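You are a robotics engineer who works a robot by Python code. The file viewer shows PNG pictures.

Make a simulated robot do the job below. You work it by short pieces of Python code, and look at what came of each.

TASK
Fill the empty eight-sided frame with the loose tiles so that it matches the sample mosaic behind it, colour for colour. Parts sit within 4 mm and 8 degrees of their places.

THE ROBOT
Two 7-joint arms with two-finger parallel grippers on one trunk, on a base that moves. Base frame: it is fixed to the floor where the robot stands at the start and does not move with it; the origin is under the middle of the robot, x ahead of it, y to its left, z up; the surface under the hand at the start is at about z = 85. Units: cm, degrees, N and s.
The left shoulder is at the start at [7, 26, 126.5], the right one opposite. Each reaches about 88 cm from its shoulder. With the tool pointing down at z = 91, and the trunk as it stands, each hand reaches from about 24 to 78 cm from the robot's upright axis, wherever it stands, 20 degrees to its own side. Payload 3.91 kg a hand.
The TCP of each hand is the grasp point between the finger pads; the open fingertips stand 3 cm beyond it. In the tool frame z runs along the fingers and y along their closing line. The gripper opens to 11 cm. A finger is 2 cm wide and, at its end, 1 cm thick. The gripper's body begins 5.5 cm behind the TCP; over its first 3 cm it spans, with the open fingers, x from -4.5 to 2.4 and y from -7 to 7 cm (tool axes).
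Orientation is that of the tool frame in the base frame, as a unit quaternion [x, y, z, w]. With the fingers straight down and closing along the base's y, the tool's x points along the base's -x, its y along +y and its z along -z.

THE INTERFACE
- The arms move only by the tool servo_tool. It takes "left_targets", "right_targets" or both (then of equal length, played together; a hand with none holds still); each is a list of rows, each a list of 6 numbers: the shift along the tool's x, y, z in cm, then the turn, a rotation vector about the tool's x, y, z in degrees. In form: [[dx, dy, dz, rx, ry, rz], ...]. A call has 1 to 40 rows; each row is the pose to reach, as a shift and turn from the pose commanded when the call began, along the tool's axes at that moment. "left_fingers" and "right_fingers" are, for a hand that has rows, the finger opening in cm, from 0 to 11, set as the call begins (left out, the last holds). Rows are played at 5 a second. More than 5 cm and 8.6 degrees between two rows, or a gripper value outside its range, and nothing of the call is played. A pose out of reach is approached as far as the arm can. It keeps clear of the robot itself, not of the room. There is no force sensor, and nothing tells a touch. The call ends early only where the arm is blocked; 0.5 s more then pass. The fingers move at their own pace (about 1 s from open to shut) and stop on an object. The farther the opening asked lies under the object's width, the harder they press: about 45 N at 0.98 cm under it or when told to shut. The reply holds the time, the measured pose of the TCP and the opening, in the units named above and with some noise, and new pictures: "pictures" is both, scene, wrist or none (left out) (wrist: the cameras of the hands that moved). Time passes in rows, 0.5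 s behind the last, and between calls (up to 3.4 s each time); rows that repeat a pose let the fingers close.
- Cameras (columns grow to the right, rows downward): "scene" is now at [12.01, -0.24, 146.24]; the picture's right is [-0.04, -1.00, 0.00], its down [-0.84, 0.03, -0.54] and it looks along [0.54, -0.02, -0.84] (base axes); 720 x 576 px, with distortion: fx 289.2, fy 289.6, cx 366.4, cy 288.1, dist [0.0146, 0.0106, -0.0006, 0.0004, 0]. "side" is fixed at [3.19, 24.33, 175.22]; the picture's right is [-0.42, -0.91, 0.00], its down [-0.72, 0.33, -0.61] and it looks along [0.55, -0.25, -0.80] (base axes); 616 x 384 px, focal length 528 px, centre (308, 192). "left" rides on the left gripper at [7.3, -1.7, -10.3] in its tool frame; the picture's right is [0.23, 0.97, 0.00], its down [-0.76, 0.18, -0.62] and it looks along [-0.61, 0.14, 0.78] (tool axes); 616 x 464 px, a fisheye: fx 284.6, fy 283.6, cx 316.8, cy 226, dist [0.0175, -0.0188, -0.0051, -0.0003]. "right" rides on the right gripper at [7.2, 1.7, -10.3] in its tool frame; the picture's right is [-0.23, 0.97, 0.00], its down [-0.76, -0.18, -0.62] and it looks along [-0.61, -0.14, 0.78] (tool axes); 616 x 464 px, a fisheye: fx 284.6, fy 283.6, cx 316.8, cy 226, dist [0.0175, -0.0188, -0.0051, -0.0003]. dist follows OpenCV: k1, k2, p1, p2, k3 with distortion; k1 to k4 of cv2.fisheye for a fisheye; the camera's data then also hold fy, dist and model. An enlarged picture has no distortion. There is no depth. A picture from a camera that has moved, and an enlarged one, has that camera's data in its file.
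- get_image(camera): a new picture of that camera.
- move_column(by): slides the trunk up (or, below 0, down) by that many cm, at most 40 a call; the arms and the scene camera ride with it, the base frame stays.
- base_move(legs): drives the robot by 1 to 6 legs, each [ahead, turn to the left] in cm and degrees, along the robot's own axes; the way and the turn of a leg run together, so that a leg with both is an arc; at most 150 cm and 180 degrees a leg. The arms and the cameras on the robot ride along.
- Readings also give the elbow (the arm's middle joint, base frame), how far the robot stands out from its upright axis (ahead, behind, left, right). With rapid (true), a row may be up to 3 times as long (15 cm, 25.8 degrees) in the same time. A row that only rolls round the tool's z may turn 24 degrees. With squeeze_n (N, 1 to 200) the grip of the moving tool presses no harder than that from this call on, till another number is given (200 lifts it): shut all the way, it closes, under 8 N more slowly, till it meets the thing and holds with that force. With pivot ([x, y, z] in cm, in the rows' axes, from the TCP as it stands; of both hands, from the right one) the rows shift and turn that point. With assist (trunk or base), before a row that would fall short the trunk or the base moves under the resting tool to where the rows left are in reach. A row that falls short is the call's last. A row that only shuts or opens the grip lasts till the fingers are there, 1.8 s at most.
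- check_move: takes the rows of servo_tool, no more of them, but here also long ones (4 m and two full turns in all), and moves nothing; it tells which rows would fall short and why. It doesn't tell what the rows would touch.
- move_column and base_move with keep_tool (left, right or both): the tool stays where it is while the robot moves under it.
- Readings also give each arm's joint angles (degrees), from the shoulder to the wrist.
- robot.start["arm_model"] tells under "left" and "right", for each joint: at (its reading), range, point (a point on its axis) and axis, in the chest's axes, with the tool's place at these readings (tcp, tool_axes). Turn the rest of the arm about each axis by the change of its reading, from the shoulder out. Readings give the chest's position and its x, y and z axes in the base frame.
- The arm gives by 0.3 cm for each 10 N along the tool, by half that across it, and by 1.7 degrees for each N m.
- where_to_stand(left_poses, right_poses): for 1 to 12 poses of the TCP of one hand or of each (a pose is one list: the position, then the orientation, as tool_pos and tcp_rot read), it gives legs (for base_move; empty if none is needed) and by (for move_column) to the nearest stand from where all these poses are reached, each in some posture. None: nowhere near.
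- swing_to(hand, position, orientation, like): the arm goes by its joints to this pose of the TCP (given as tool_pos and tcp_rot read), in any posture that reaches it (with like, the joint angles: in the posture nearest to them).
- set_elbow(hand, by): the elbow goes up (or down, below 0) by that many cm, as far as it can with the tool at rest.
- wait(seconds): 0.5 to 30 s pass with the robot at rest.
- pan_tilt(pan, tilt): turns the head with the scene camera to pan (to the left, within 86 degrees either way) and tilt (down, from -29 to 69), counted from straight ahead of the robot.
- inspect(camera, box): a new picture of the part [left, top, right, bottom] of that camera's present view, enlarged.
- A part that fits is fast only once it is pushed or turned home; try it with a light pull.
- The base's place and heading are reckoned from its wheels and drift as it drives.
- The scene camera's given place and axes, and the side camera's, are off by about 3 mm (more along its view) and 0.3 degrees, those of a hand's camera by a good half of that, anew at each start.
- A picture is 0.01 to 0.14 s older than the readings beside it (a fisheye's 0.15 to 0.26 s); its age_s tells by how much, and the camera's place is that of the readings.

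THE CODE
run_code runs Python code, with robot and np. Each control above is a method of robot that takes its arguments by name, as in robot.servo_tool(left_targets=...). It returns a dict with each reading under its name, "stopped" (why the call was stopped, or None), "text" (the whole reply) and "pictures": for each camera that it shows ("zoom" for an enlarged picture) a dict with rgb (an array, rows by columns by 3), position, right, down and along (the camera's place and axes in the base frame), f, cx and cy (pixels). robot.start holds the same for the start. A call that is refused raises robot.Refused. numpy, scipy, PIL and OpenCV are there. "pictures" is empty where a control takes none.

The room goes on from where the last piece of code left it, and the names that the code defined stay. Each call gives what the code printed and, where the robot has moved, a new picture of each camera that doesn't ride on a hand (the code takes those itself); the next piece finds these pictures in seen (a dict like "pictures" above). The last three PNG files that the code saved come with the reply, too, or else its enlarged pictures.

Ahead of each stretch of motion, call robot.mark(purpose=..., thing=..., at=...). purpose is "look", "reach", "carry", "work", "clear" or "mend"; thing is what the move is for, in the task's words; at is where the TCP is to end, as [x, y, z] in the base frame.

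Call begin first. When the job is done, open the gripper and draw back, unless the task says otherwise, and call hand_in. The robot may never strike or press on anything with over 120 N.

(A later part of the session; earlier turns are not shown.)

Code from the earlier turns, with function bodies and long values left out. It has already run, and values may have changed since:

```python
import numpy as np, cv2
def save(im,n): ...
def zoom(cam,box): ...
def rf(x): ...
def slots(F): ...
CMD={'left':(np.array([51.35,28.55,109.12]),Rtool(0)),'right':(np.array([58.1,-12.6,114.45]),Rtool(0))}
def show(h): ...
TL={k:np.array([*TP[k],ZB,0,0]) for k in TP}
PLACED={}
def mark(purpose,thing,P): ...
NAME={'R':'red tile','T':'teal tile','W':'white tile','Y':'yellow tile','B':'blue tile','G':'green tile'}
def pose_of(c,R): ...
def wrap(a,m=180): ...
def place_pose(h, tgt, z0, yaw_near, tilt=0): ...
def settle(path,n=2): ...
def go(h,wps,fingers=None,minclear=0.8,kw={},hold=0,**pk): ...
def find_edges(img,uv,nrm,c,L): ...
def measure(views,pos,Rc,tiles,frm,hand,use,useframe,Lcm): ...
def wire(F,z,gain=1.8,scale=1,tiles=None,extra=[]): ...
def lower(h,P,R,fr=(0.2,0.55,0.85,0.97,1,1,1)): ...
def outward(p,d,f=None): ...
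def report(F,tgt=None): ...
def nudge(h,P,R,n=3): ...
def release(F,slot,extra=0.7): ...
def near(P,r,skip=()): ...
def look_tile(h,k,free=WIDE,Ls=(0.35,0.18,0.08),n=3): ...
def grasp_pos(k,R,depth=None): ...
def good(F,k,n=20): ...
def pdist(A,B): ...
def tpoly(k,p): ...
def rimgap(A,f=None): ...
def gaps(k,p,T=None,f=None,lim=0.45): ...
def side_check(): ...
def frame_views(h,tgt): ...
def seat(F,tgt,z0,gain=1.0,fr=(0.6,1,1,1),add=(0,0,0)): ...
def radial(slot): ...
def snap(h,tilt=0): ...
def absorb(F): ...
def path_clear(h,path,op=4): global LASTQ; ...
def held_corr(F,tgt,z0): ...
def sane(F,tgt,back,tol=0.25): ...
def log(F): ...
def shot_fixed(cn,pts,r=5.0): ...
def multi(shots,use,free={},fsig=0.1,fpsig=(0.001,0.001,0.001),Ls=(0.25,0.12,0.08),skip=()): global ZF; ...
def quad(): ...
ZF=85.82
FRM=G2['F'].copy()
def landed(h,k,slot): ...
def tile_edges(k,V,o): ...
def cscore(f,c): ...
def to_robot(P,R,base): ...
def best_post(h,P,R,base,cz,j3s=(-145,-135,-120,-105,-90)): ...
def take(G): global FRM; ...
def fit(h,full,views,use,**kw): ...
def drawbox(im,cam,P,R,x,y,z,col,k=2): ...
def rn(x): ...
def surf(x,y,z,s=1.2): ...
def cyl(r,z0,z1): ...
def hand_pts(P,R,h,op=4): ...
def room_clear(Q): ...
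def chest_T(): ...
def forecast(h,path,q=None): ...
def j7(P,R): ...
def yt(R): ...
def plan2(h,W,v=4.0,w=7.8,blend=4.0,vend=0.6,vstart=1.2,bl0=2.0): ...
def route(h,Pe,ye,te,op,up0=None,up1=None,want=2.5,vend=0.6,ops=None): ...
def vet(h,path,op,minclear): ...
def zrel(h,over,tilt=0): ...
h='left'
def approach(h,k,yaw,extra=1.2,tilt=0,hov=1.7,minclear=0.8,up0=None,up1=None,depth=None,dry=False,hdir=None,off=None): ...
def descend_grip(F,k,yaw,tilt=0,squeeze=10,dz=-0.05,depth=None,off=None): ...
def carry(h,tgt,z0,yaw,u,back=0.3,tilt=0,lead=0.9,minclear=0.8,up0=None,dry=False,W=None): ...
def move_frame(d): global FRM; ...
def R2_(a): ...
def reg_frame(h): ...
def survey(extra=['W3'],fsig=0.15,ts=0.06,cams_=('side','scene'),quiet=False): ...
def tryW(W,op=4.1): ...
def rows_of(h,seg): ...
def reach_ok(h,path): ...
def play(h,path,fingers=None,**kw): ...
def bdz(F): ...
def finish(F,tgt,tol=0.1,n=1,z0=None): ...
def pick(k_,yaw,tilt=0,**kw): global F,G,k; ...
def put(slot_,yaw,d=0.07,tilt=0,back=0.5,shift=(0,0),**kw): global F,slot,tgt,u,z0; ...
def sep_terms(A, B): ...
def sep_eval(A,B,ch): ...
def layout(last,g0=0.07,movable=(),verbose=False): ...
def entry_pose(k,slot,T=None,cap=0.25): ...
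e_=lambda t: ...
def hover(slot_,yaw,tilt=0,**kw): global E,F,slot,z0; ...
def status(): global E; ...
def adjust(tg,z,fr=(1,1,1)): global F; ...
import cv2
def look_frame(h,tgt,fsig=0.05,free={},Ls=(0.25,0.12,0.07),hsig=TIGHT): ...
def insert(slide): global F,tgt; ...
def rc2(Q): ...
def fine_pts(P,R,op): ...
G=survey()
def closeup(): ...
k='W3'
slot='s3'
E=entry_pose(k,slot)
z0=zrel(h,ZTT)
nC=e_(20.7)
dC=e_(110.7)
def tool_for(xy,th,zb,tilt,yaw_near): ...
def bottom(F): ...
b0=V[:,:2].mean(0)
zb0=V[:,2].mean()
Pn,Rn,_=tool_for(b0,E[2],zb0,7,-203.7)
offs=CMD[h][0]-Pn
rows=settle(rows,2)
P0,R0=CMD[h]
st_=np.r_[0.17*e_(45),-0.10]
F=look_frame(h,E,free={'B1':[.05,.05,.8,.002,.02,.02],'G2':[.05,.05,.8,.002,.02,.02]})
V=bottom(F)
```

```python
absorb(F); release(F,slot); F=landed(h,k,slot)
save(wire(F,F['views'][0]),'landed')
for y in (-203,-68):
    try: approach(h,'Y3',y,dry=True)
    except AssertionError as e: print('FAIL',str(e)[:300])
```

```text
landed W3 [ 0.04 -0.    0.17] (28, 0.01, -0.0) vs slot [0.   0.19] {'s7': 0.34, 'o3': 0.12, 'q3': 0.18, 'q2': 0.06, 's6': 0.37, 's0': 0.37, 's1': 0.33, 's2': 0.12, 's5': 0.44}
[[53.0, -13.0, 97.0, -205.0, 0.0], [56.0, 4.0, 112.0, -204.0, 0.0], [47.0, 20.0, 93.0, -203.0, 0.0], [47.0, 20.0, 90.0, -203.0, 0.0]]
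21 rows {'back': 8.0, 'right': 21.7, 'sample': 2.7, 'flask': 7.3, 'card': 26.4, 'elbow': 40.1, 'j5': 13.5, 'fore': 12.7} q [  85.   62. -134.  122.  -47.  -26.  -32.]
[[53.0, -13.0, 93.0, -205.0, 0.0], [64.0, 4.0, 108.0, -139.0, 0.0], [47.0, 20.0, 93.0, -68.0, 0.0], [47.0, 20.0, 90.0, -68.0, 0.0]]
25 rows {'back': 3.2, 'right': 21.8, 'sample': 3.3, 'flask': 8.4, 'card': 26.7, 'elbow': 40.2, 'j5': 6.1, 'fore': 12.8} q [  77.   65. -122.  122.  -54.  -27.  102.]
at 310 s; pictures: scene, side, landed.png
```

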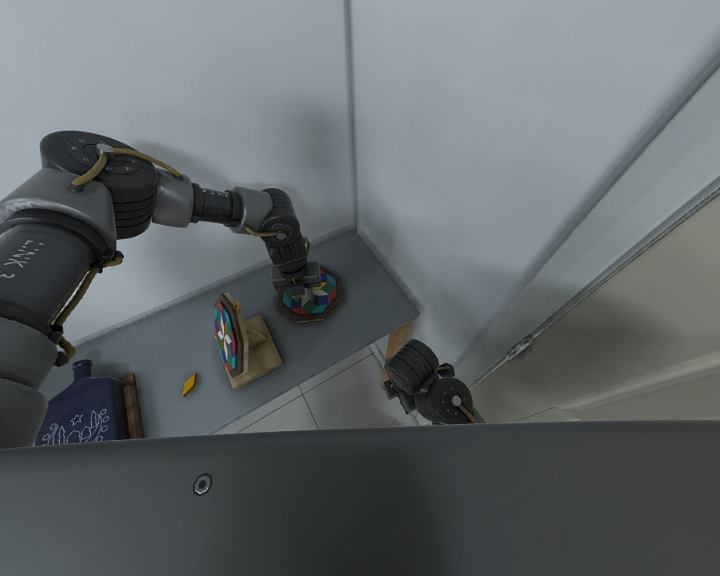

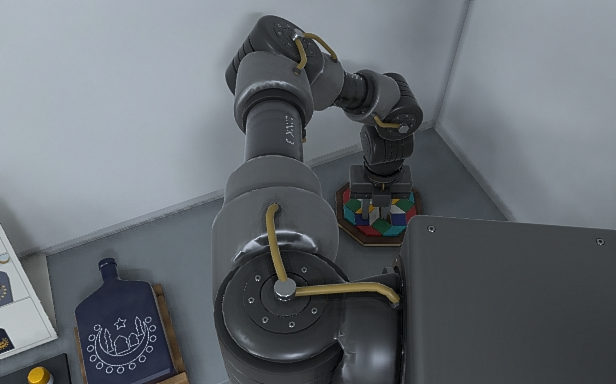

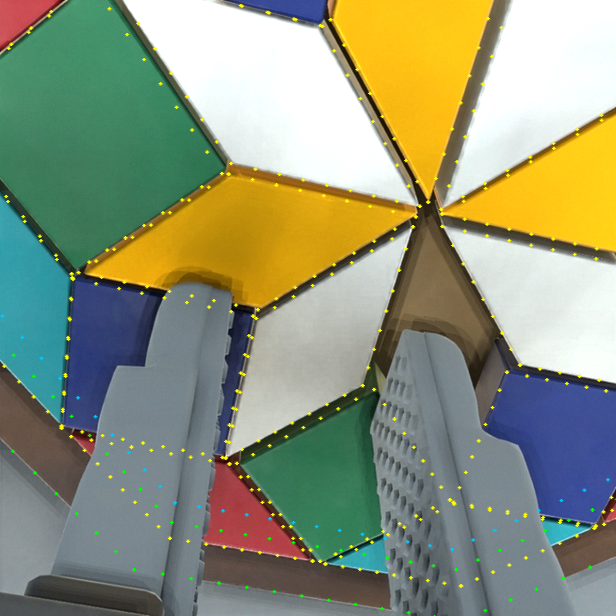

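```python
pick('Y3',-203,depth=0.45)
take(G); G=survey(); take(G); e4=entry_pose(k,'s4'); print(e4.round(2),gaps(k,e4))
```

```text
[[53.0, -13.0, 97.0, -205.0, 0.0], [56.0, 4.0, 112.0, -204.0, 0.0], [47.0, 20.0, 93.0, -203.0, 0.0], [47.0, 20.0, 90.0, -203.0, 0.0]]
21 rows {'back': 8.0, 'right': 21.7, 'sample': 2.7, 'flask': 7.3, 'card': 26.4, 'elbow': 40.1, 'j5': 13.5, 'fore': 12.7} q [  85.   62. -134.  122.  -47.  -26.  -32.]
t 314.0 left [46.94 19.71 90.32] err [-0.24  0.02  0.06] [0.16 0.2  0.16] open 3.28 q [77.0, 65.1, -121.5, 123.0, -54.5, -26.8, -32.4] elbow [50.64, 39.33, 129.83] chest [-0.04, 0.01, 135.4] out [40.9, 28.4, 67.0, 33.9]
dcam [ 0.02  0.01  0.   -0.   -0.   -0.  ] {'Y3': (42, 0.04, -0.0)} frame [0. 0. 0.]
 tool-cmd [-0.44  -0.101  0.108] [0.07 0.27 0.05] tip z 87.37
 tile moved [-0.31 -0.14 -0.6 ]
t 317.1 left [47.19 19.82 88.57] err [-0.13  0.17  0.03] [-0.11 -0.05 -0.03] open 2.0 q [74.1, 64.4, -121.4, 120.3, -51.1, -27.7, -35.7] elbow [50.5, 39.18, 128.92] chest [-0.02, -0.0, 135.39] out [41.0, 28.4, 66.8, 33.9]
dcam [-0.03 -0.02  0.03 -0.    0.01  0.  ] {'Y3': (28, 0.01, 0.0)} frame [0. 0. 0.]
 tool-cmd [-0.211 -0.088  0.133] [-0.17  0.19 -0.04] tip z 85.67
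 in hand [-0.18   0.045  3.268] [157.87  -0.19  -0.17] depth 0.34
frame moved [ 0.005  0.001 -0.008] now [ 55.28 -15.43  -1.84] cams [ 0.   -0.    0.   -0.   -0.    0.   -0.07 -0.09  0.06 -0.    0.02 -0.14] F (296, 0.08, -0.02)
  o5 R3 (69, 0.03, -0.0) [-0.1  -0.04] -0.1 {'o6': 0.21, 'o4': 0.16, 'q5': 0.12, 'q4': 0.17, 's5': 0.1, 'rim4': -0.03, 'rim5': -0.0}
  o6 T3 (59, 0.03, 0.02) [-0.01 -0.08] 0.1 {'o5': 0.21, 'o7': 0.18, 'q6': 0.06, 'q5': 0.02, 's6': 0.13, 'rim5': 0.0, 'rim6': 0.01}
  o7 R4 (56, 0.02, 0.0) [ 0.04 -0.06] -0.1 {'o6': 0.18, 'o0': 0.15, 'q6': 0.11, 'q7': 0.1, 's7': 0.18, 'rim6': 0.02, 'rim7': 0.02}
  o0 T4 (57, 0.02, -0.0) [ 0.05 -0.04] -0.1 {'o7': 0.15, 'q7': 0.08, 'o1': 0.29, 'q0': 0.12, 's0': 0.09, 'rim0': 0.05, 'rim7': 0.02}
  q6 B4 (56, 0.04, 0.02) [-0.01 -0.1 ] -0.0 {'o6': 0.06, 'o7': 0.11, 'q7': 0.19, 's7': 0.06, 'q5': 0.14, 's6': 0.1, 'rim6': 0.01}
  q7 G4 (57, 0.01, 0.0) [ 0.04 -0.04] 0.1 {'o7': 0.1, 'o0': 0.08, 'q6': 0.19, 's7': 0.18, 'q0': 0.17, 's0': 0.07, 'rim7': 0.05}
  s7 W4 (88, 0.09, -0.02) [-0.03 -0.11] -0.1 {'o7': 0.18, 'q6': 0.06, 'q7': 0.18, 's6': 0.07, 's0': 0.23, 's5': 0.23}
  o1 R2 (57, 0.03, -0.02) [-0.03  0.13] 0.2 {'o0': 0.29, 'o2': 0.13, 'q0': 0.14, 'q1': 0.04, 's1': 0.15, 'rim0': 0.06, 'rim1': -0.02}
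  o2 T1 (56, 0.02, -0.01) [-0.01  0.11] -0.2 {'o1': 0.13, 'o3': 0.18, 'q2': 0.09, 'q1': 0.13, 's2': 0.2, 'rim1': -0.01, 'rim2': -0.03}
  o4 T2 (56, 0.02, 0.0) [-0.11 -0.02] 0.1 {'o5': 0.16, 'o3': 0.24, 'q4': 0.08, 'q3': 0.05, 'rim3': -0.02, 'rim4': -0.03}
  o3 R1 (56, 0.02, -0.01) [-0.06  0.09] 0.1 {'o2': 0.18, 'o4': 0.24, 'q3': 0.15, 'q2': 0.15, 's3': 0.1, 'rim2': -0.03, 'rim3': -0.01}
  q5 G1 (60, 0.04, -0.01) [-0.03 -0.15] -0.0 {'o5': 0.12, 'o6': 0.02, 'q6': 0.14, 's6': 0.1, 's5': 0.13, 'rim5': -0.04}
  q4 B2 (58, 0.05, 0.04) [-0.07  0.06] 0.5 {'o5': 0.17, 'o4': 0.08, 'q3': 0.07, 's5': 0.12, 'rim4': 0.06}
  q0 B3 (56, 0.03, 0.0) [0.04 0.03] -0.3 {'o0': 0.12, 'q7': 0.17, 'o1': 0.14, 'q1': 0.14, 's0': 0.1, 's1': 0.06, 'rim0': 0.05}
  q3 G2 (56, 0.06, -0.0) [-0.14 -0.01] -0.3 {'o4': 0.05, 'o3': 0.15, 'q4': 0.07, 'q2': 0.29, 's3': 0.24, 'rim3': -0.01}
  q2 B1 (56, 0.04, 0.03) [0.03 0.09] -0.4 {'o2': 0.09, 'o3': 0.15, 'q3': 0.29, 'q1': 0.12, 's2': 0.07, 's3': 0.01, 'rim2': 0.03}
  q1 G3 (56, 0.03, 0.0) [0.04 0.07] 0.0 {'o1': 0.04, 'o2': 0.13, 'q0': 0.14, 'q2': 0.12, 's1': 0.1, 's2': 0.1, 'rim1': 0.03}
  s6 Y1 (56, 0.02, -0.01) [-0.03 -0.09] -0.1 {'o6': 0.13, 'q6': 0.1, 's7': 0.07, 'q5': 0.1, 's0': 0.3, 's1': 0.29, 's2': 0.2, 's5': 0.15}
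  s0 Y4 (58, 0.05, 0.0) [ 0.11 -0.01] -0.4 {'o0': 0.09, 'q7': 0.07, 's7': 0.23, 'q0': 0.1, 's6': 0.3, 's1': 0.16, 's2': 0.22}
  s1 W1 (59, 0.02, -0.0) [0.08 0.07] -0.2 {'o1': 0.15, 'q0': 0.06, 'q1': 0.1, 's6': 0.29, 's0': 0.16, 's2': 0.11, 's5': 0.2}
  s2 Y2 (56, 0.03, -0.0) [0.02 0.06] 0.4 {'o2': 0.2, 'q2': 0.07, 'q1': 0.1, 's6': 0.2, 's0': 0.22, 's1': 0.11, 's3': 0.1}
  s5 W2 (83, 0.04, 0.0) [-0.12 -0.13] 0.3 {'o5': 0.1, 's7': 0.23, 'q5': 0.13, 'q4': 0.12, 's6': 0.15, 's1': 0.2}
  s3 W3 (83, 0.02, -0.01) [-0.06  0.21] -0.2 {'o3': 0.1, 'q3': 0.24, 'q2': 0.01, 's2': 0.1}
frame moved [-0.005  0.001  0.002] now [ 55.28 -15.43  -1.84] cams [-0.   -0.    0.   -0.   -0.   -0.   -0.08 -0.08  0.06 -0.01  0.02 -0.14] F (298, 0.09, -0.02)
  o5 R3 (69, 0.03, -0.0) [-0.11 -0.04] -0.0 {'o6': 0.21, 'o4': 0.16, 'q5': 0.12, 'q4': 0.17, 's5': 0.1, 'rim4': -0.03, 'rim5': 0.0}
  o6 T3 (60, 0.03, 0.01) [-0.01 -0.08] 0.1 {'o5': 0.21, 'o7': 0.18, 'q6': 0.06, 'q5': 0.03, 's6': 0.13, 'rim5': -0.0, 'rim6': 0.01}
  o7 R4 (56, 0.02, 0.0) [ 0.04 -0.06] -0.1 {'o6': 0.18, 'o0': 0.15, 'q6': 0.11, 'q7': 0.1, 's7': 0.18, 'rim6': 0.02, 'rim7': 0.02}
  o0 T4 (57, 0.02, -0.0) [ 0.05 -0.04] -0.1 {'o7': 0.15, 'q7': 0.08, 'o1': 0.29, 'q0': 0.12, 's0': 0.09, 'rim0': 0.05, 'rim7': 0.02}
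  q6 B4 (56, 0.04, 0.02) [-0.01 -0.11] -0.1 {'o6': 0.06, 'o7': 0.11, 'q7': 0.19, 's7': 0.07, 'q5': 0.14, 's6': 0.11, 'rim6': 0.01}
  q7 G4 (57, 0.01, 0.0) [ 0.04 -0.04] 0.1 {'o7': 0.1, 'o0': 0.08, 'q6': 0.19, 's7': 0.18, 'q0': 0.17, 's0': 0.07, 'rim7': 0.05}
  s7 W4 (90, 0.09, -0.02) [-0.03 -0.11] -0.1 {'o7': 0.18, 'q6': 0.07, 'q7': 0.18, 's6': 0.07, 's0': 0.23, 's5': 0.24}
  o1 R2 (58, 0.04, -0.02) [-0.03  0.13] 0.2 {'o0': 0.29, 'o2': 0.13, 'q0': 0.14, 'q1': 0.03, 's1': 0.15, 'rim0': 0.06, 'rim1': -0.02}
  o2 T1 (58, 0.02, -0.01) [-0.01  0.11] -0.3 {'o1': 0.13, 'o3': 0.19, 'q2': 0.09, 'q1': 0.13, 's2': 0.19, 'rim1': -0.01, 'rim2': -0.04}
  o4 T2 (56, 0.03, 0.0) [-0.11 -0.02] 0.1 {'o5': 0.16, 'o3': 0.23, 'q4': 0.08, 'q3': 0.05, 'rim3': -0.02, 'rim4': -0.03}
  o3 R1 (56, 0.02, -0.01) [-0.06  0.09] 0.0 {'o2': 0.19, 'o4': 0.23, 'q3': 0.15, 'q2': 0.15, 's3': 0.1, 'rim2': -0.03, 'rim3': -0.01}
  q5 G1 (60, 0.1, -0.01) [-0.03 -0.14] 0.0 {'o5': 0.12, 'o6': 0.03, 'q6': 0.14, 's6': 0.1, 's5': 0.12, 'rim5': -0.04}
  q4 B2 (58, 0.04, 0.03) [-0.07  0.06] 0.5 {'o5': 0.17, 'o4': 0.08, 'q3': 0.08, 's5': 0.11, 'rim4': 0.06}
  q0 B3 (56, 0.04, 0.0) [0.04 0.03] -0.3 {'o0': 0.12, 'q7': 0.17, 'o1': 0.14, 'q1': 0.14, 's0': 0.1, 's1': 0.06, 'rim0': 0.05}
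  q3 G2 (56, 0.05, 0.01) [-0.14 -0.01] -0.5 {'o4': 0.05, 'o3': 0.15, 'q4': 0.08, 'q2': 0.28, 's3': 0.23, 'rim3': -0.01}
  q2 B1 (56, 0.04, 0.03) [0.03 0.09] -0.5 {'o2': 0.09, 'o3': 0.15, 'q3': 0.28, 'q1': 0.12, 's2': 0.06, 's3': 0.0, 'rim2': 0.03}
  q1 G3 (56, 0.03, -0.0) [0.04 0.06] -0.0 {'o1': 0.03, 'o2': 0.13, 'q0': 0.14, 'q2': 0.12, 's1': 0.1, 's2': 0.1, 'rim1': 0.03}
  s6 Y1 (56, 0.02, -0.01) [-0.03 -0.1 ] -0.1 {'o6': 0.13, 'q6': 0.11, 's7': 0.07, 'q5': 0.1, 's1': 0.29, 's2': 0.21, 's5': 0.15}
  s0 Y4 (58, 0.04, 0.01) [ 0.11 -0.01] -0.4 {'o0': 0.09, 'q7': 0.07, 's7': 0.23, 'q0': 0.1, 's1': 0.16, 's2': 0.22}
  s1 W1 (59, 0.02, -0.0) [0.08 0.07] -0.2 {'o1': 0.15, 'q0': 0.06, 'q1': 0.1, 's6': 0.29, 's0': 0.16, 's2': 0.1, 's5': 0.2}
  s2 Y2 (56, 0.02, 0.0) [0.02 0.06] 0.5 {'o2': 0.19, 'q2': 0.06, 'q1': 0.1, 's6': 0.21, 's0': 0.22, 's1': 0.1, 's3': 0.1}
  s5 W2 (83, 0.04, 0.0) [-0.12 -0.13] 0.3 {'o5': 0.1, 's7': 0.24, 'q5': 0.12, 'q4': 0.11, 's6': 0.15, 's1': 0.2}
  s3 W3 (84, 0.03, -0.01) [-0.06  0.21] -0.2 {'o3': 0.1, 'q3': 0.23, 'q2': 0.0, 's2': 0.1}
[ 52.6  -15.31 178.27] {'s7': 0.24, 'o4': 0.34, 'q4': 0.12, 'q3': 0.11, 's6': 0.23, 's0': 0.12, 's1': 0.16, 's2': 0.14, 's5': 0.15, 's3': 0.17}
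at 317 s; pictures: scene, side, w.png
```

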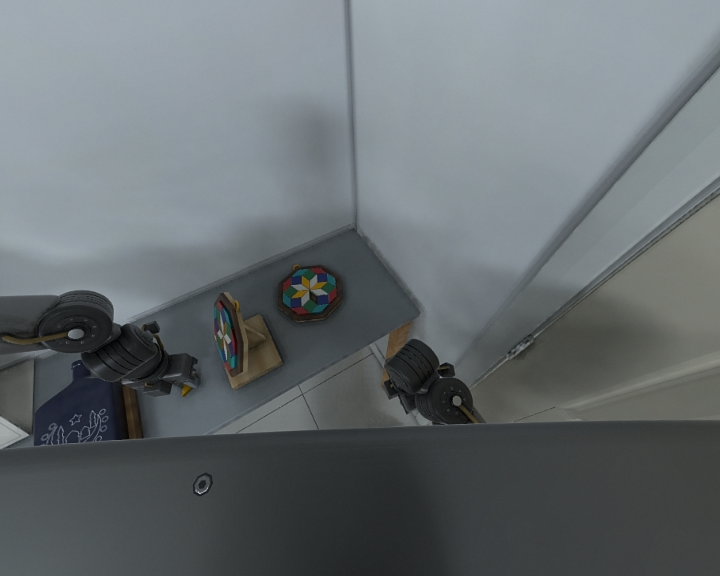

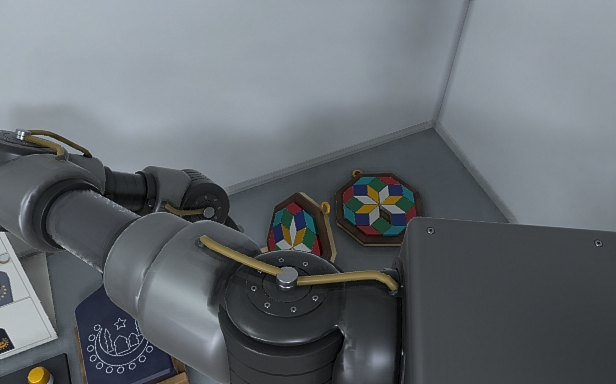

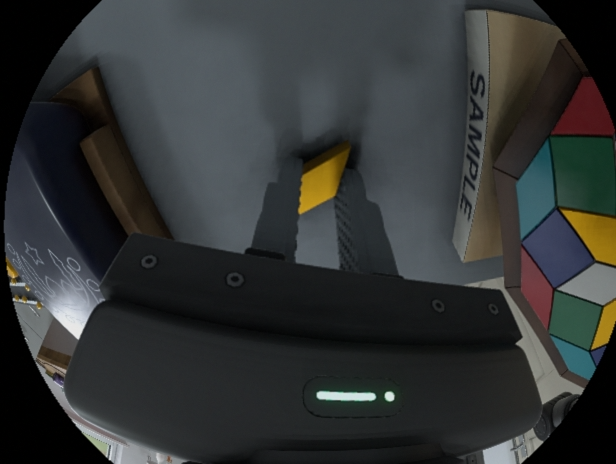

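```python
hover('s4',-158.7); closeup()
```

```text
entry [ 52.6  -15.31 178.27] {'s7': 0.24, 'o4': 0.34, 'q4': 0.12, 'q3': 0.11, 's6': 0.23, 's0': 0.12, 's1': 0.16, 's2': 0.14, 's5': 0.15, 's3': 0.17}
[[47.0, 20.0, 93.0, -203.0, -0.0], [61.0, 4.0, 112.0, -181.0, -0.0], [53.0, -15.0, 93.0, -159.0, 0.0], [53.0, -15.0, 92.0, -159.0, 0.0]]
24 rows {'back': 4.0, 'right': 19.6, 'sample': 3.0, 'flask': 7.5, 'card': 26.3, 'elbow': 39.9, 'j5': 9.0, 'fore': 12.4} q [  80.   13. -111.   79.  -66.   -6.   27.]
t 322.1 left [ 52.76 -15.19  91.01] err [0.01 0.02 0.02] [0.11 0.02 0.19] open 2.0 q [81.7, 12.4, -114.5, 79.8, -62.9, -3.5, 29.0] elbow [53.64, 5.41, 128.69] chest [-0.0, 0.13, 135.21] out [59.3, 28.4, 39.2, 33.9]
dcam [ 0.23  0.12 -0.01 -0.09  0.02  0.15] {'W2': (3, 0.01, 0.01), 'W3': (22, 0.04, -0.02), 'B2': (14, 0.03, 0.0), 'G2': (17, 0.03, 0.0), 'Y2': (28, 0.07, -0.02), 'Y1': (42, 0.04, 0.01), 'T2': (8, 0.06, -0.06), 'B1': (28, 0.03, -0.03), 'G1': (15, 0.07, -0.07), 'W4': (28, 0.02, -0.0), 'W1': (41, 0.05, 0.02), 'R1': (28, 0.02, -0.02), 'R3': (5, 0.04, -0.04), 'Y4': (27, 0.02, 0.0), 'G3': (56, 0.15, 0.15), 'B4': (28, 0.08, -0.02), 'T1': (42, 0.04, -0.04), 'T3': (28, 0.01, 0.0), 'B3': (28, 0.03, -0.01), 'G4': (28, 0.02, -0.01), 'R2': (42, 0.03, 0.02), 'R4': (28, 0.01, -0.0), 'T4': (28, 0.01, -0.01), 'Y3': (29, 0.09, 0.09), 'F': (171, 0.1, 0.05)} frame [-0.003  0.001  0.002]
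 tool-cmd [ 0.064 -0.021  0.08 ] [-0.19  0.16  0.2 ] tip z 88.07
 held Y3 [ 52.65 -15.34  -1.49  87.23  -0.19   0.19] dheld [ 0.   -0.   -0.    0.01 -0.03 -0.03]
 err [ 0.056 -0.032] 0.24
 gaps {'s7': 0.2, 'o4': 0.36, 'q4': 0.12, 'q3': 0.16, 's6': 0.19, 's0': 0.09, 's1': 0.15, 's2': 0.16, 's5': 0.11, 's3': 0.16}
entry now [ 52.6  -15.31 178.29] {'s7': 0.24, 'o4': 0.33, 'q4': 0.13, 'q3': 0.11, 's6': 0.23, 's0': 0.13, 's1': 0.16, 's2': 0.16, 's5': 0.15, 's3': 0.17} 
 err [ 0.049 -0.028] 0.22 z [87.23 -0.19  0.19] z0 86.27
at 322 s; pictures: scene, side, w.png
```

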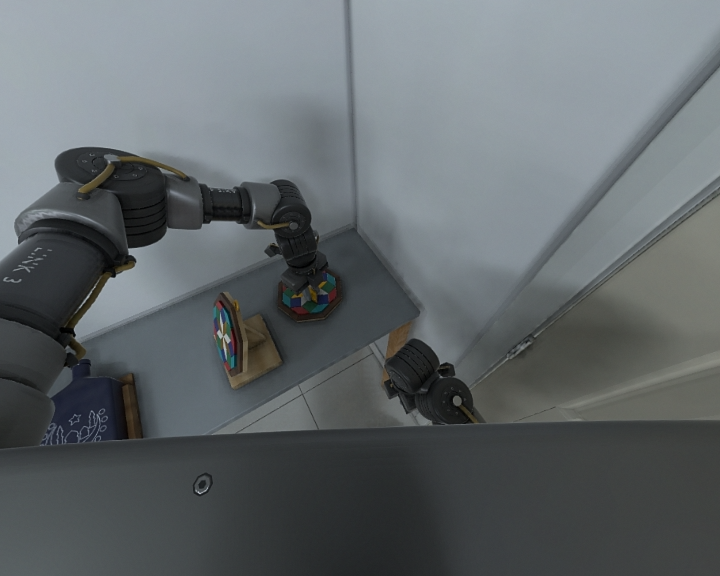

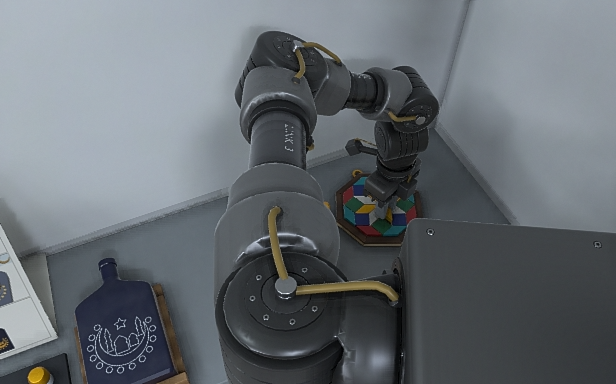

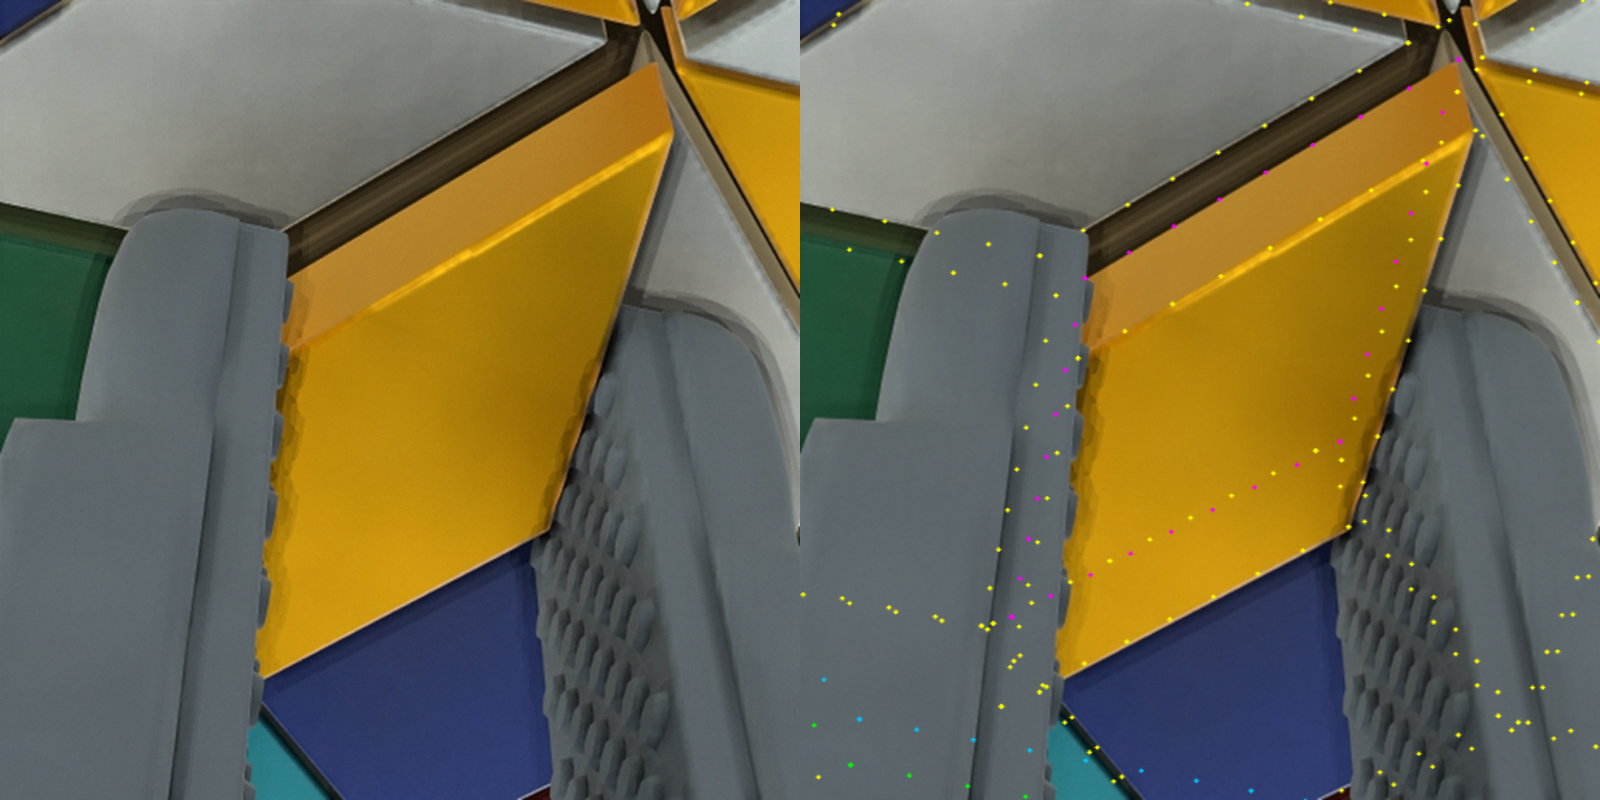

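```python
E=F['T'][k][:3]+[-0.035,0.02,0]; insert(np.zeros(2)); closeup()
```

```text
step [-0.035  0.02  -0.959] slide [0. 0.]
dcam [ 0.23  0.05 -0.03 -0.15  0.1  -0.  ] {'W2': (1, 0.33, 0.33), 'W3': (21, 0.04, -0.01), 'B2': (15, 0.01, -0.0), 'G2': (17, 0.05, -0.01), 'Y2': (28, 0.06, -0.01), 'Y1': (42, 0.05, 0.02), 'T2': (8, 0.07, -0.07), 'B1': (28, 0.02, -0.01), 'G1': (16, 0.01, -0.01), 'W4': (28, 0.02, -0.0), 'W1': (41, 0.05, 0.03), 'R1': (28, 0.02, 0.01), 'R3': (5, 0.06, -0.06), 'Y4': (27, 0.01, -0.01), 'G3': (56, 0.12, 0.12), 'B4': (28, 0.04, -0.02), 'T1': (42, 0.02, -0.02), 'T3': (28, 0.01, 0.0), 'B3': (28, 0.02, -0.01), 'G4': (28, 0.02, -0.01), 'R2': (42, 0.02, 0.02), 'R4': (28, 0.01, 0.0), 'T4': (28, 0.01, 0.0), 'Y3': (17, 0.17, 0.17), 'F': (168, 0.08, -0.0)} frame [-0.003 -0.     0.001]
 tool-cmd [ 0.058 -0.031  0.289] [-0.18  0.25  0.19] tip z 87.32
 held Y3 [ 52.6  -15.33  -1.51  86.48  -0.19   0.28] dheld [-0.    0.   -0.    0.   -0.03 -0.02]
 err [-0.015 -0.014] -0.02
 gaps {'s7': 0.23, 'q4': 0.11, 'q3': 0.12, 's6': 0.22, 's0': 0.12, 's1': 0.16, 's2': 0.19, 's5': 0.13, 's3': 0.22}
at 324 s; pictures: scene, side, w.png
```

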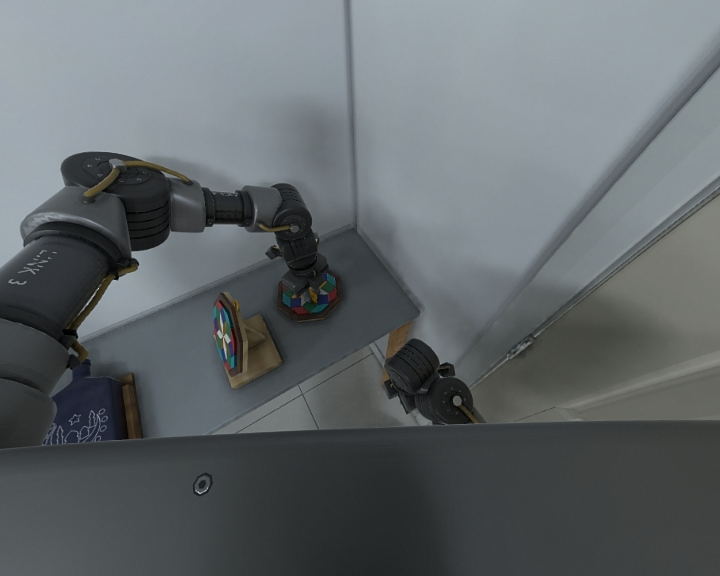

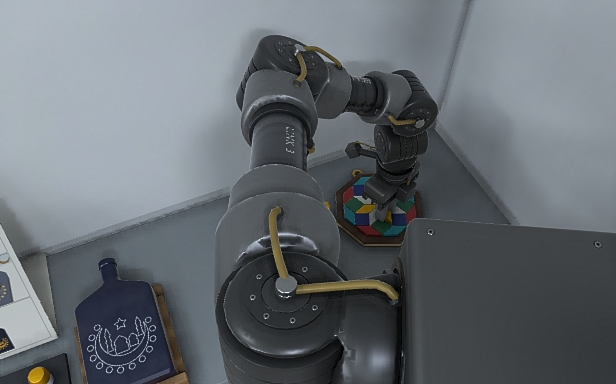

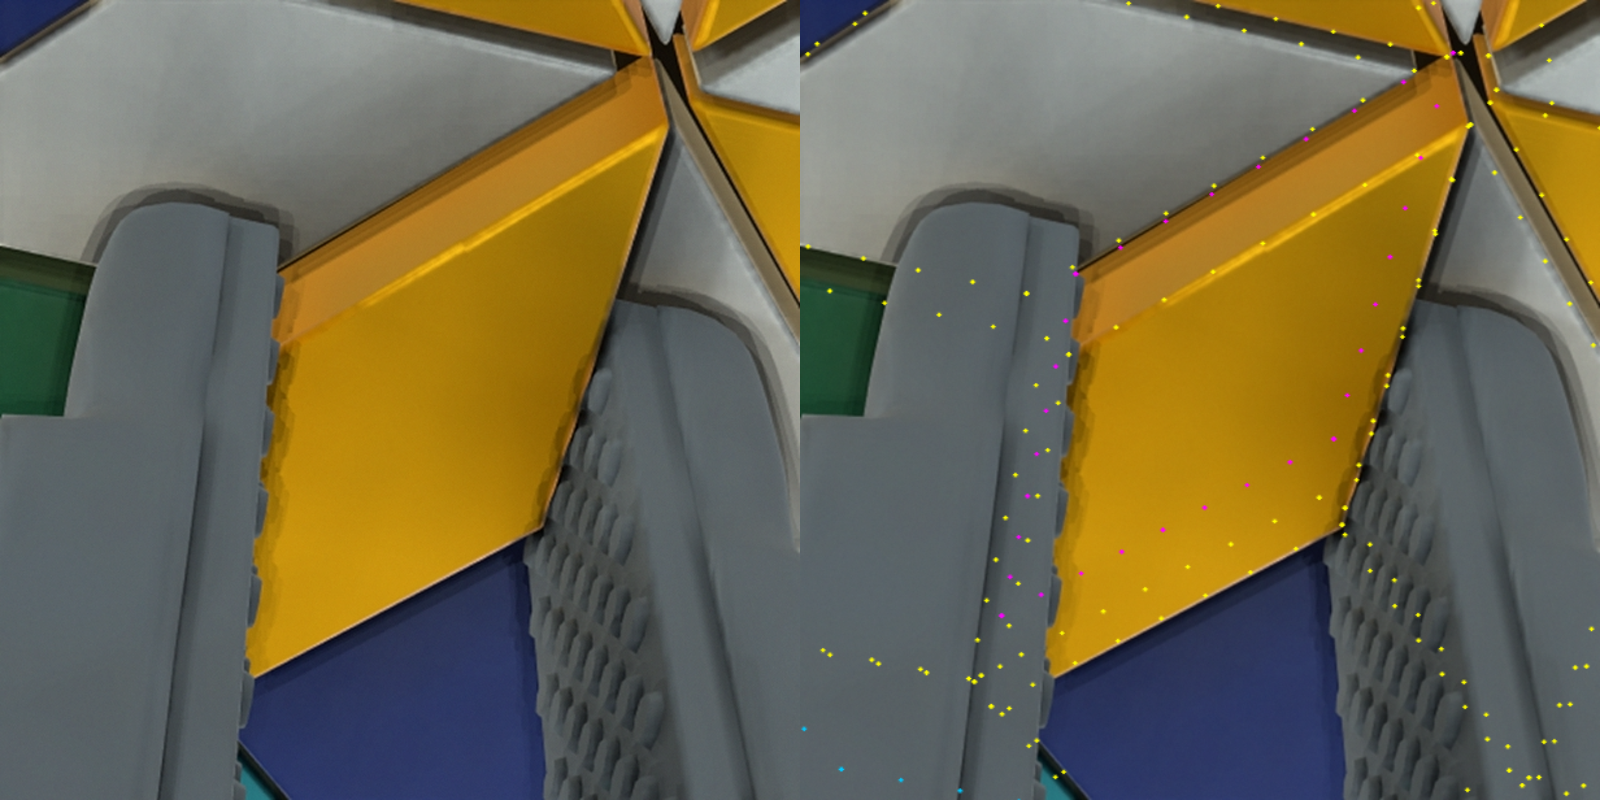

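```python
absorb(F); release(F,slot); F=landed(h,k,slot)
F2=look_frame(h,TL[k][:3],free={k:[.1,.1,1.5,.3,3,3]},Ls=(0.15,0.08)); print(F2['T'][k].round(2),F2['sd'][k].round(2),F2['stat'][k])
z=F['views'][0]; save(np.hstack([np.clip(z['rgb']*1.5,0,255).astype(np.uint8),wire(F,z,gain=1.5)]),'w')
```

```text
landed Y3 [0.02 0.05 0.04] (28, 0.02, -0.0) vs slot [0.12 0.06] {'s7': 0.28, 'o4': 0.35, 'q4': 0.16, 'q3': 0.08, 's6': 0.27, 's0': 0.16, 's1': 0.11, 's2': 0.12, 's5': 0.18, 's3': 0.14}
[ 52.62 -15.28  -1.62  85.82   0.5    0.35] [0.07 0.06 0.73 0.14 2.32 2.16] (28, 0.02, -0.0)
at 324 s; pictures: scene, side, w.png
```

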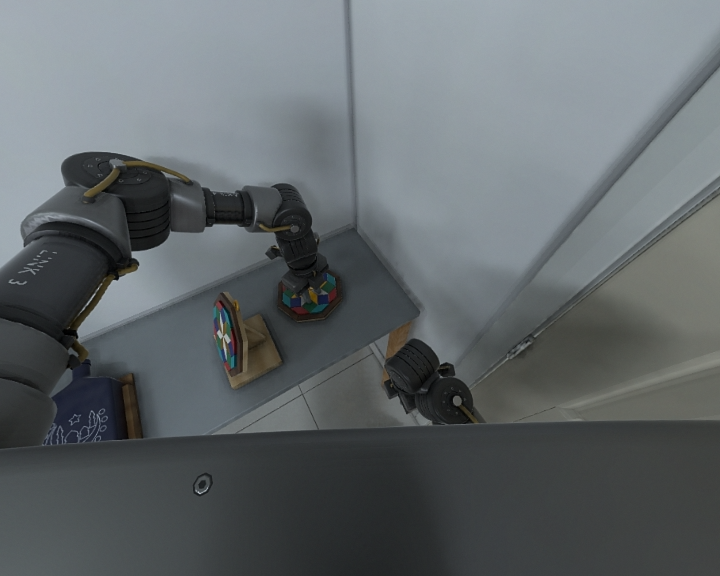

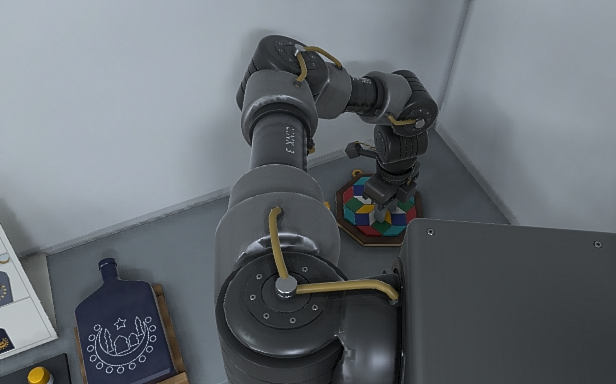

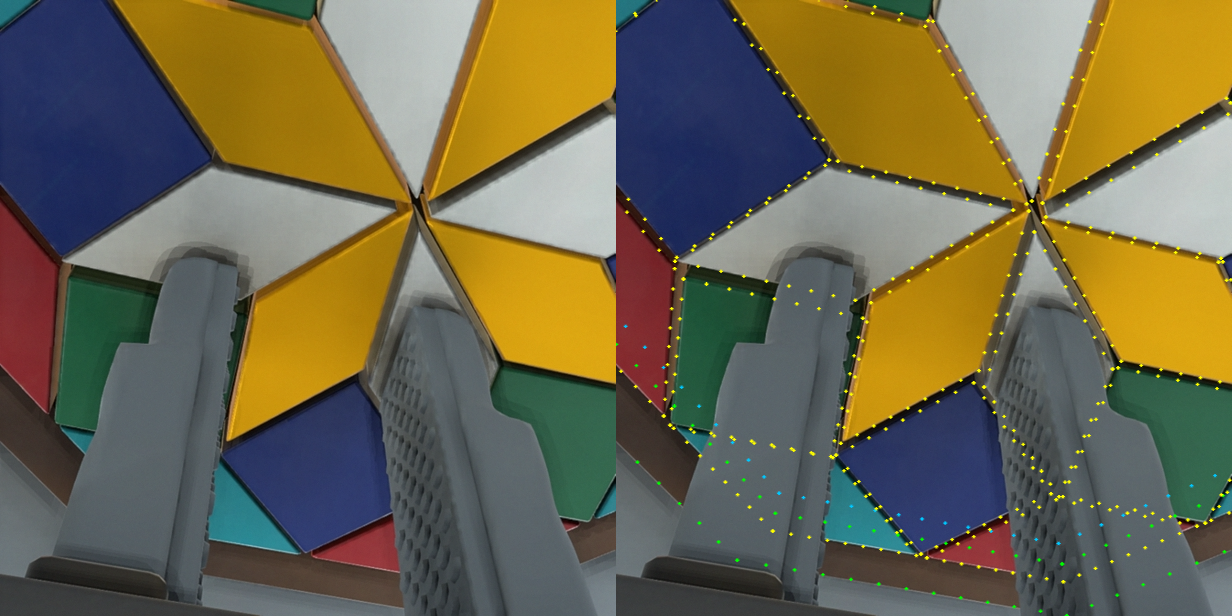

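```python
P0=CMD[h][0]; y0,_=yt(CMD[h][1])
W_=[[P0[0],P0[1],98,y0,0],[55,2,114,y0,0],[50,20,114,y0,0]]
path=plan2(h,W_,vend=0.8); vet(h,path,8,2.0)
mark('clear','finished mosaic',path[-1][0]); play(h,path,8.0); show(h)
G=survey(); take(G)
S=slots(FRM); err={s:(round(float(np.linalg.norm(TL[j][:2]-S[s][0][:2])),2),round(float(wrap(TL[j][2]-S[s][0][2],90 if s[0]=='q' else 180)),1),j[0]==S[s][1]) for s,j in PLACED.items()}
print(len(PLACED),'max mm',max(v[0] for v in err.values())*10,'max deg',max(abs(v[1]) for v in err.values()),'colours ok',all(v[2] for v in err.values()))
a=zoom('side',[255,160,425,266])['rgb']; b=zoom('scene',[200,250,360,378])['rgb']
save(np.clip(cv2.resize(a,None,fx=2,fy=2,interpolation=cv2.INTER_CUBIC)*1.5,0,255).astype(np.uint8),'side_end'); save(np.clip(cv2.resize(b,None,fx=1.6,fy=1.6,interpolation=cv2.INTER_CUBIC)*1.5,0,255).astype(np.uint8),'scene_end')
```

```text
16 rows {'back': 10.1, 'right': 19.6, 'sample': 2.4, 'flask': 21.3, 'card': 28.8, 'elbow': 39.6, 'j5': 14.4, 'fore': 13.1} q [ 128.   71. -124.  139.  -83.   10.   26.]
t 328.0 left [ 50.09  19.75 114.04] err [ 0.09 -0.25  0.04] [-0.15  0.2   0.08] open 7.98 q [128.5, 70.8, -125.8, 139.2, -81.6, 8.6, 25.7] elbow [47.29, 43.12, 143.16] chest [0.01, -0.06, 135.5] out [39.5, 28.4, 68.3, 34.0]
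frame moved [ 0.002 -0.002 -0.002] now [ 55.28 -15.43  -1.84] cams [ 0.   -0.    0.   -0.   -0.    0.   -0.1  -0.06  0.07 -0.02  0.01 -0.14] F (299, 0.08, -0.02)
  o5 R3 (68, 0.03, -0.0) [-0.1  -0.04] -0.1 {'o6': 0.21, 'o4': 0.16, 'q5': 0.11, 'q4': 0.17, 's5': 0.09, 'rim4': -0.03, 'rim5': -0.0}
  o6 T3 (59, 0.02, 0.01) [-0.01 -0.08] 0.0 {'o5': 0.21, 'o7': 0.19, 'q6': 0.07, 'q5': 0.09, 's6': 0.13, 'rim5': 0.0, 'rim6': 0.01}
  o7 R4 (56, 0.02, 0.0) [ 0.04 -0.06] -0.0 {'o6': 0.19, 'o0': 0.15, 'q6': 0.11, 'q7': 0.1, 's7': 0.19, 'rim6': 0.01, 'rim7': 0.02}
  o0 T4 (57, 0.02, -0.0) [ 0.05 -0.04] -0.1 {'o7': 0.15, 'q7': 0.08, 'o1': 0.28, 'q0': 0.12, 's0': 0.09, 'rim0': 0.05, 'rim7': 0.02}
  q6 B4 (56, 0.04, 0.04) [-0.01 -0.1 ] 0.0 {'o6': 0.07, 'o7': 0.11, 'q7': 0.19, 's7': 0.06, 'q5': 0.15, 's6': 0.1, 'rim6': 0.01}
  q7 G4 (57, 0.02, 0.0) [ 0.05 -0.04] 0.1 {'o7': 0.1, 'o0': 0.08, 'q6': 0.19, 's7': 0.18, 'q0': 0.17, 's0': 0.07, 'rim7': 0.05}
  s7 W4 (87, 0.07, -0.01) [-0.03 -0.12] 0.0 {'o7': 0.19, 'q6': 0.06, 'q7': 0.18, 's6': 0.07, 's0': 0.24, 's5': 0.23, 's4': 0.27}
  o1 R2 (57, 0.03, -0.01) [-0.03  0.13] 0.0 {'o0': 0.28, 'o2': 0.14, 'q0': 0.14, 'q1': 0.05, 's1': 0.15, 'rim0': 0.06, 'rim1': -0.02}
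  o2 T1 (57, 0.02, -0.01) [-0.01  0.11] -0.3 {'o1': 0.14, 'o3': 0.19, 'q2': 0.09, 'q1': 0.13, 's2': 0.19, 'rim1': -0.02, 'rim2': -0.04}
  o4 T2 (56, 0.03, -0.0) [-0.11 -0.02] 0.1 {'o5': 0.16, 'o3': 0.23, 'q4': 0.08, 'q3': 0.05, 'rim3': -0.02, 'rim4': -0.03}
  o3 R1 (56, 0.03, -0.01) [-0.06  0.09] 0.0 {'o2': 0.19, 'o4': 0.23, 'q3': 0.14, 'q2': 0.16, 's3': 0.08, 'rim2': -0.02, 'rim3': -0.01}
  q5 G1 (59, 0.03, -0.01) [-0.05 -0.09] 0.2 {'o5': 0.11, 'o6': 0.09, 'q6': 0.15, 'q4': 0.26, 's6': 0.1, 's5': 0.07, 'rim5': -0.0}
  q4 B2 (57, 0.04, 0.02) [-0.07  0.05] 0.6 {'o5': 0.17, 'o4': 0.08, 'q5': 0.26, 'q3': 0.09, 's5': 0.11, 's4': 0.15, 'rim4': 0.06}
  q0 B3 (56, 0.03, 0.01) [0.04 0.03] -0.3 {'o0': 0.12, 'q7': 0.17, 'o1': 0.14, 'q1': 0.14, 's0': 0.1, 's1': 0.06, 'rim0': 0.05}
  q3 G2 (56, 0.03, -0.0) [-0.14 -0.01] -0.5 {'o4': 0.05, 'o3': 0.14, 'q4': 0.09, 'q2': 0.28, 's3': 0.22, 's4': 0.08, 'rim3': -0.02}
  q2 B1 (56, 0.05, 0.04) [0.02 0.09] -0.4 {'o2': 0.09, 'o3': 0.16, 'q3': 0.28, 'q1': 0.12, 's2': 0.06, 's3': -0.01, 'rim2': 0.03}
  q1 G3 (56, 0.03, -0.0) [0.04 0.07] 0.0 {'o1': 0.05, 'o2': 0.13, 'q0': 0.14, 'q2': 0.12, 's1': 0.1, 's2': 0.1, 'rim1': 0.03}
  s6 Y1 (56, 0.02, -0.01) [-0.03 -0.1 ] -0.1 {'o6': 0.13, 'q6': 0.1, 's7': 0.07, 'q5': 0.1, 's1': 0.3, 's2': 0.21, 's5': 0.15, 's4': 0.26}
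  s0 Y4 (58, 0.04, -0.01) [ 0.12 -0.01] -0.2 {'o0': 0.09, 'q7': 0.07, 's7': 0.24, 'q0': 0.1, 's1': 0.17, 's2': 0.23, 's4': 0.16}
  s1 W1 (60, 0.02, 0.0) [0.08 0.07] -0.2 {'o1': 0.15, 'q0': 0.06, 'q1': 0.1, 's6': 0.3, 's0': 0.17, 's2': 0.1, 's5': 0.2, 's4': 0.14}
  s2 Y2 (56, 0.01, 0.0) [0.02 0.06] 0.6 {'o2': 0.19, 'q2': 0.06, 'q1': 0.1, 's6': 0.21, 's0': 0.23, 's1': 0.1, 's3': 0.11, 's4': 0.11}
  s5 W2 (60, 0.03, -0.0) [-0.12 -0.13] 0.3 {'o5': 0.09, 's7': 0.23, 'q5': 0.07, 'q4': 0.11, 's6': 0.15, 's1': 0.2, 's4': 0.18}
  s3 W3 (84, 0.06, -0.04) [-0.07  0.23] -0.0 {'o3': 0.08, 'q3': 0.22, 'q2': -0.01, 's2': 0.11, 's4': 0.16}
  s4 Y3 (69, 0.07, -0.02) [0.09 0.06] 0.2 {'s7': 0.27, 'q4': 0.15, 'q3': 0.08, 's6': 0.26, 's0': 0.16, 's1': 0.14, 's2': 0.11, 's5': 0.18, 's3': 0.16}
24 max mm 2.4 max deg 0.6 colours ok True
at 328 s; pictures: scene, side, side_end.png, scene_end.png
```

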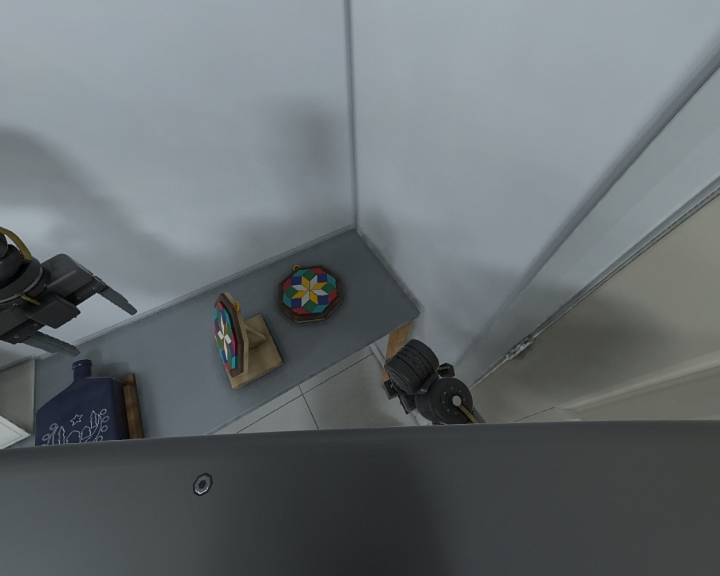

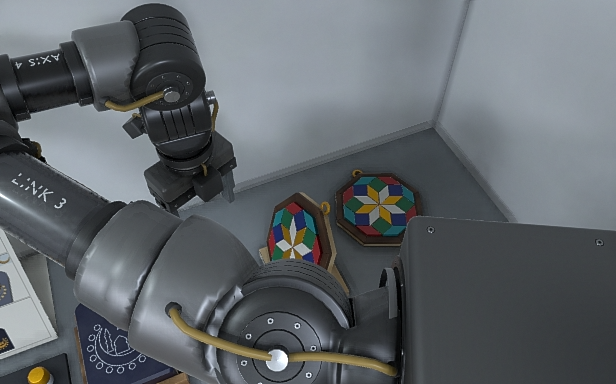

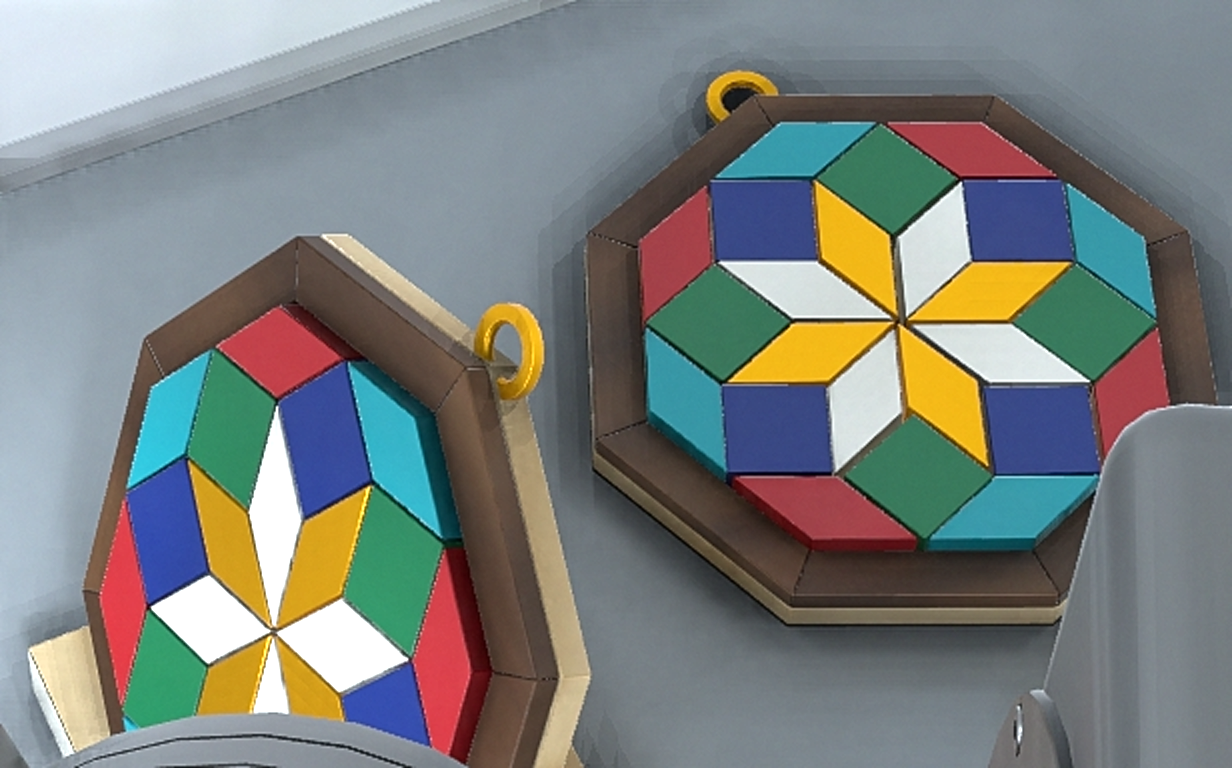

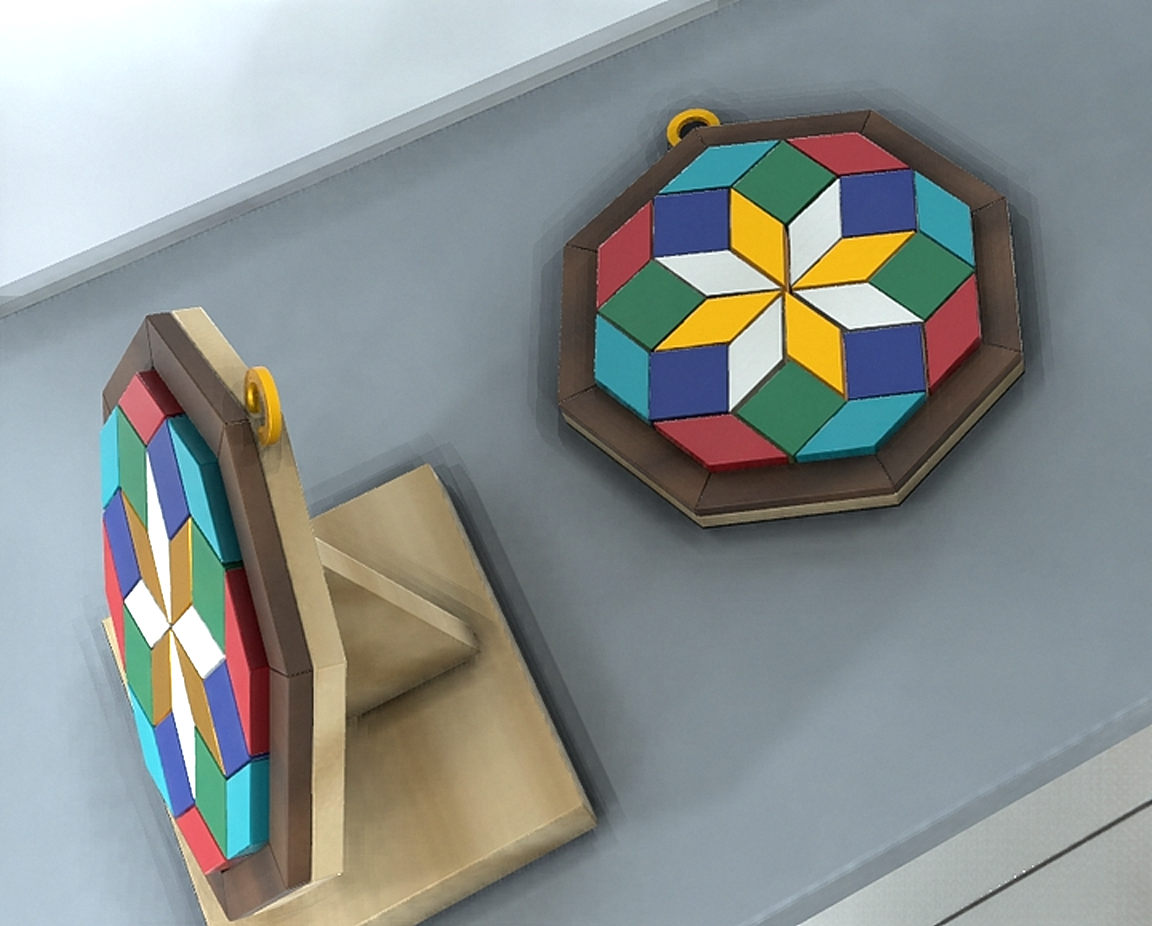

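Request:
hand_in()

```text
Handed in.
```

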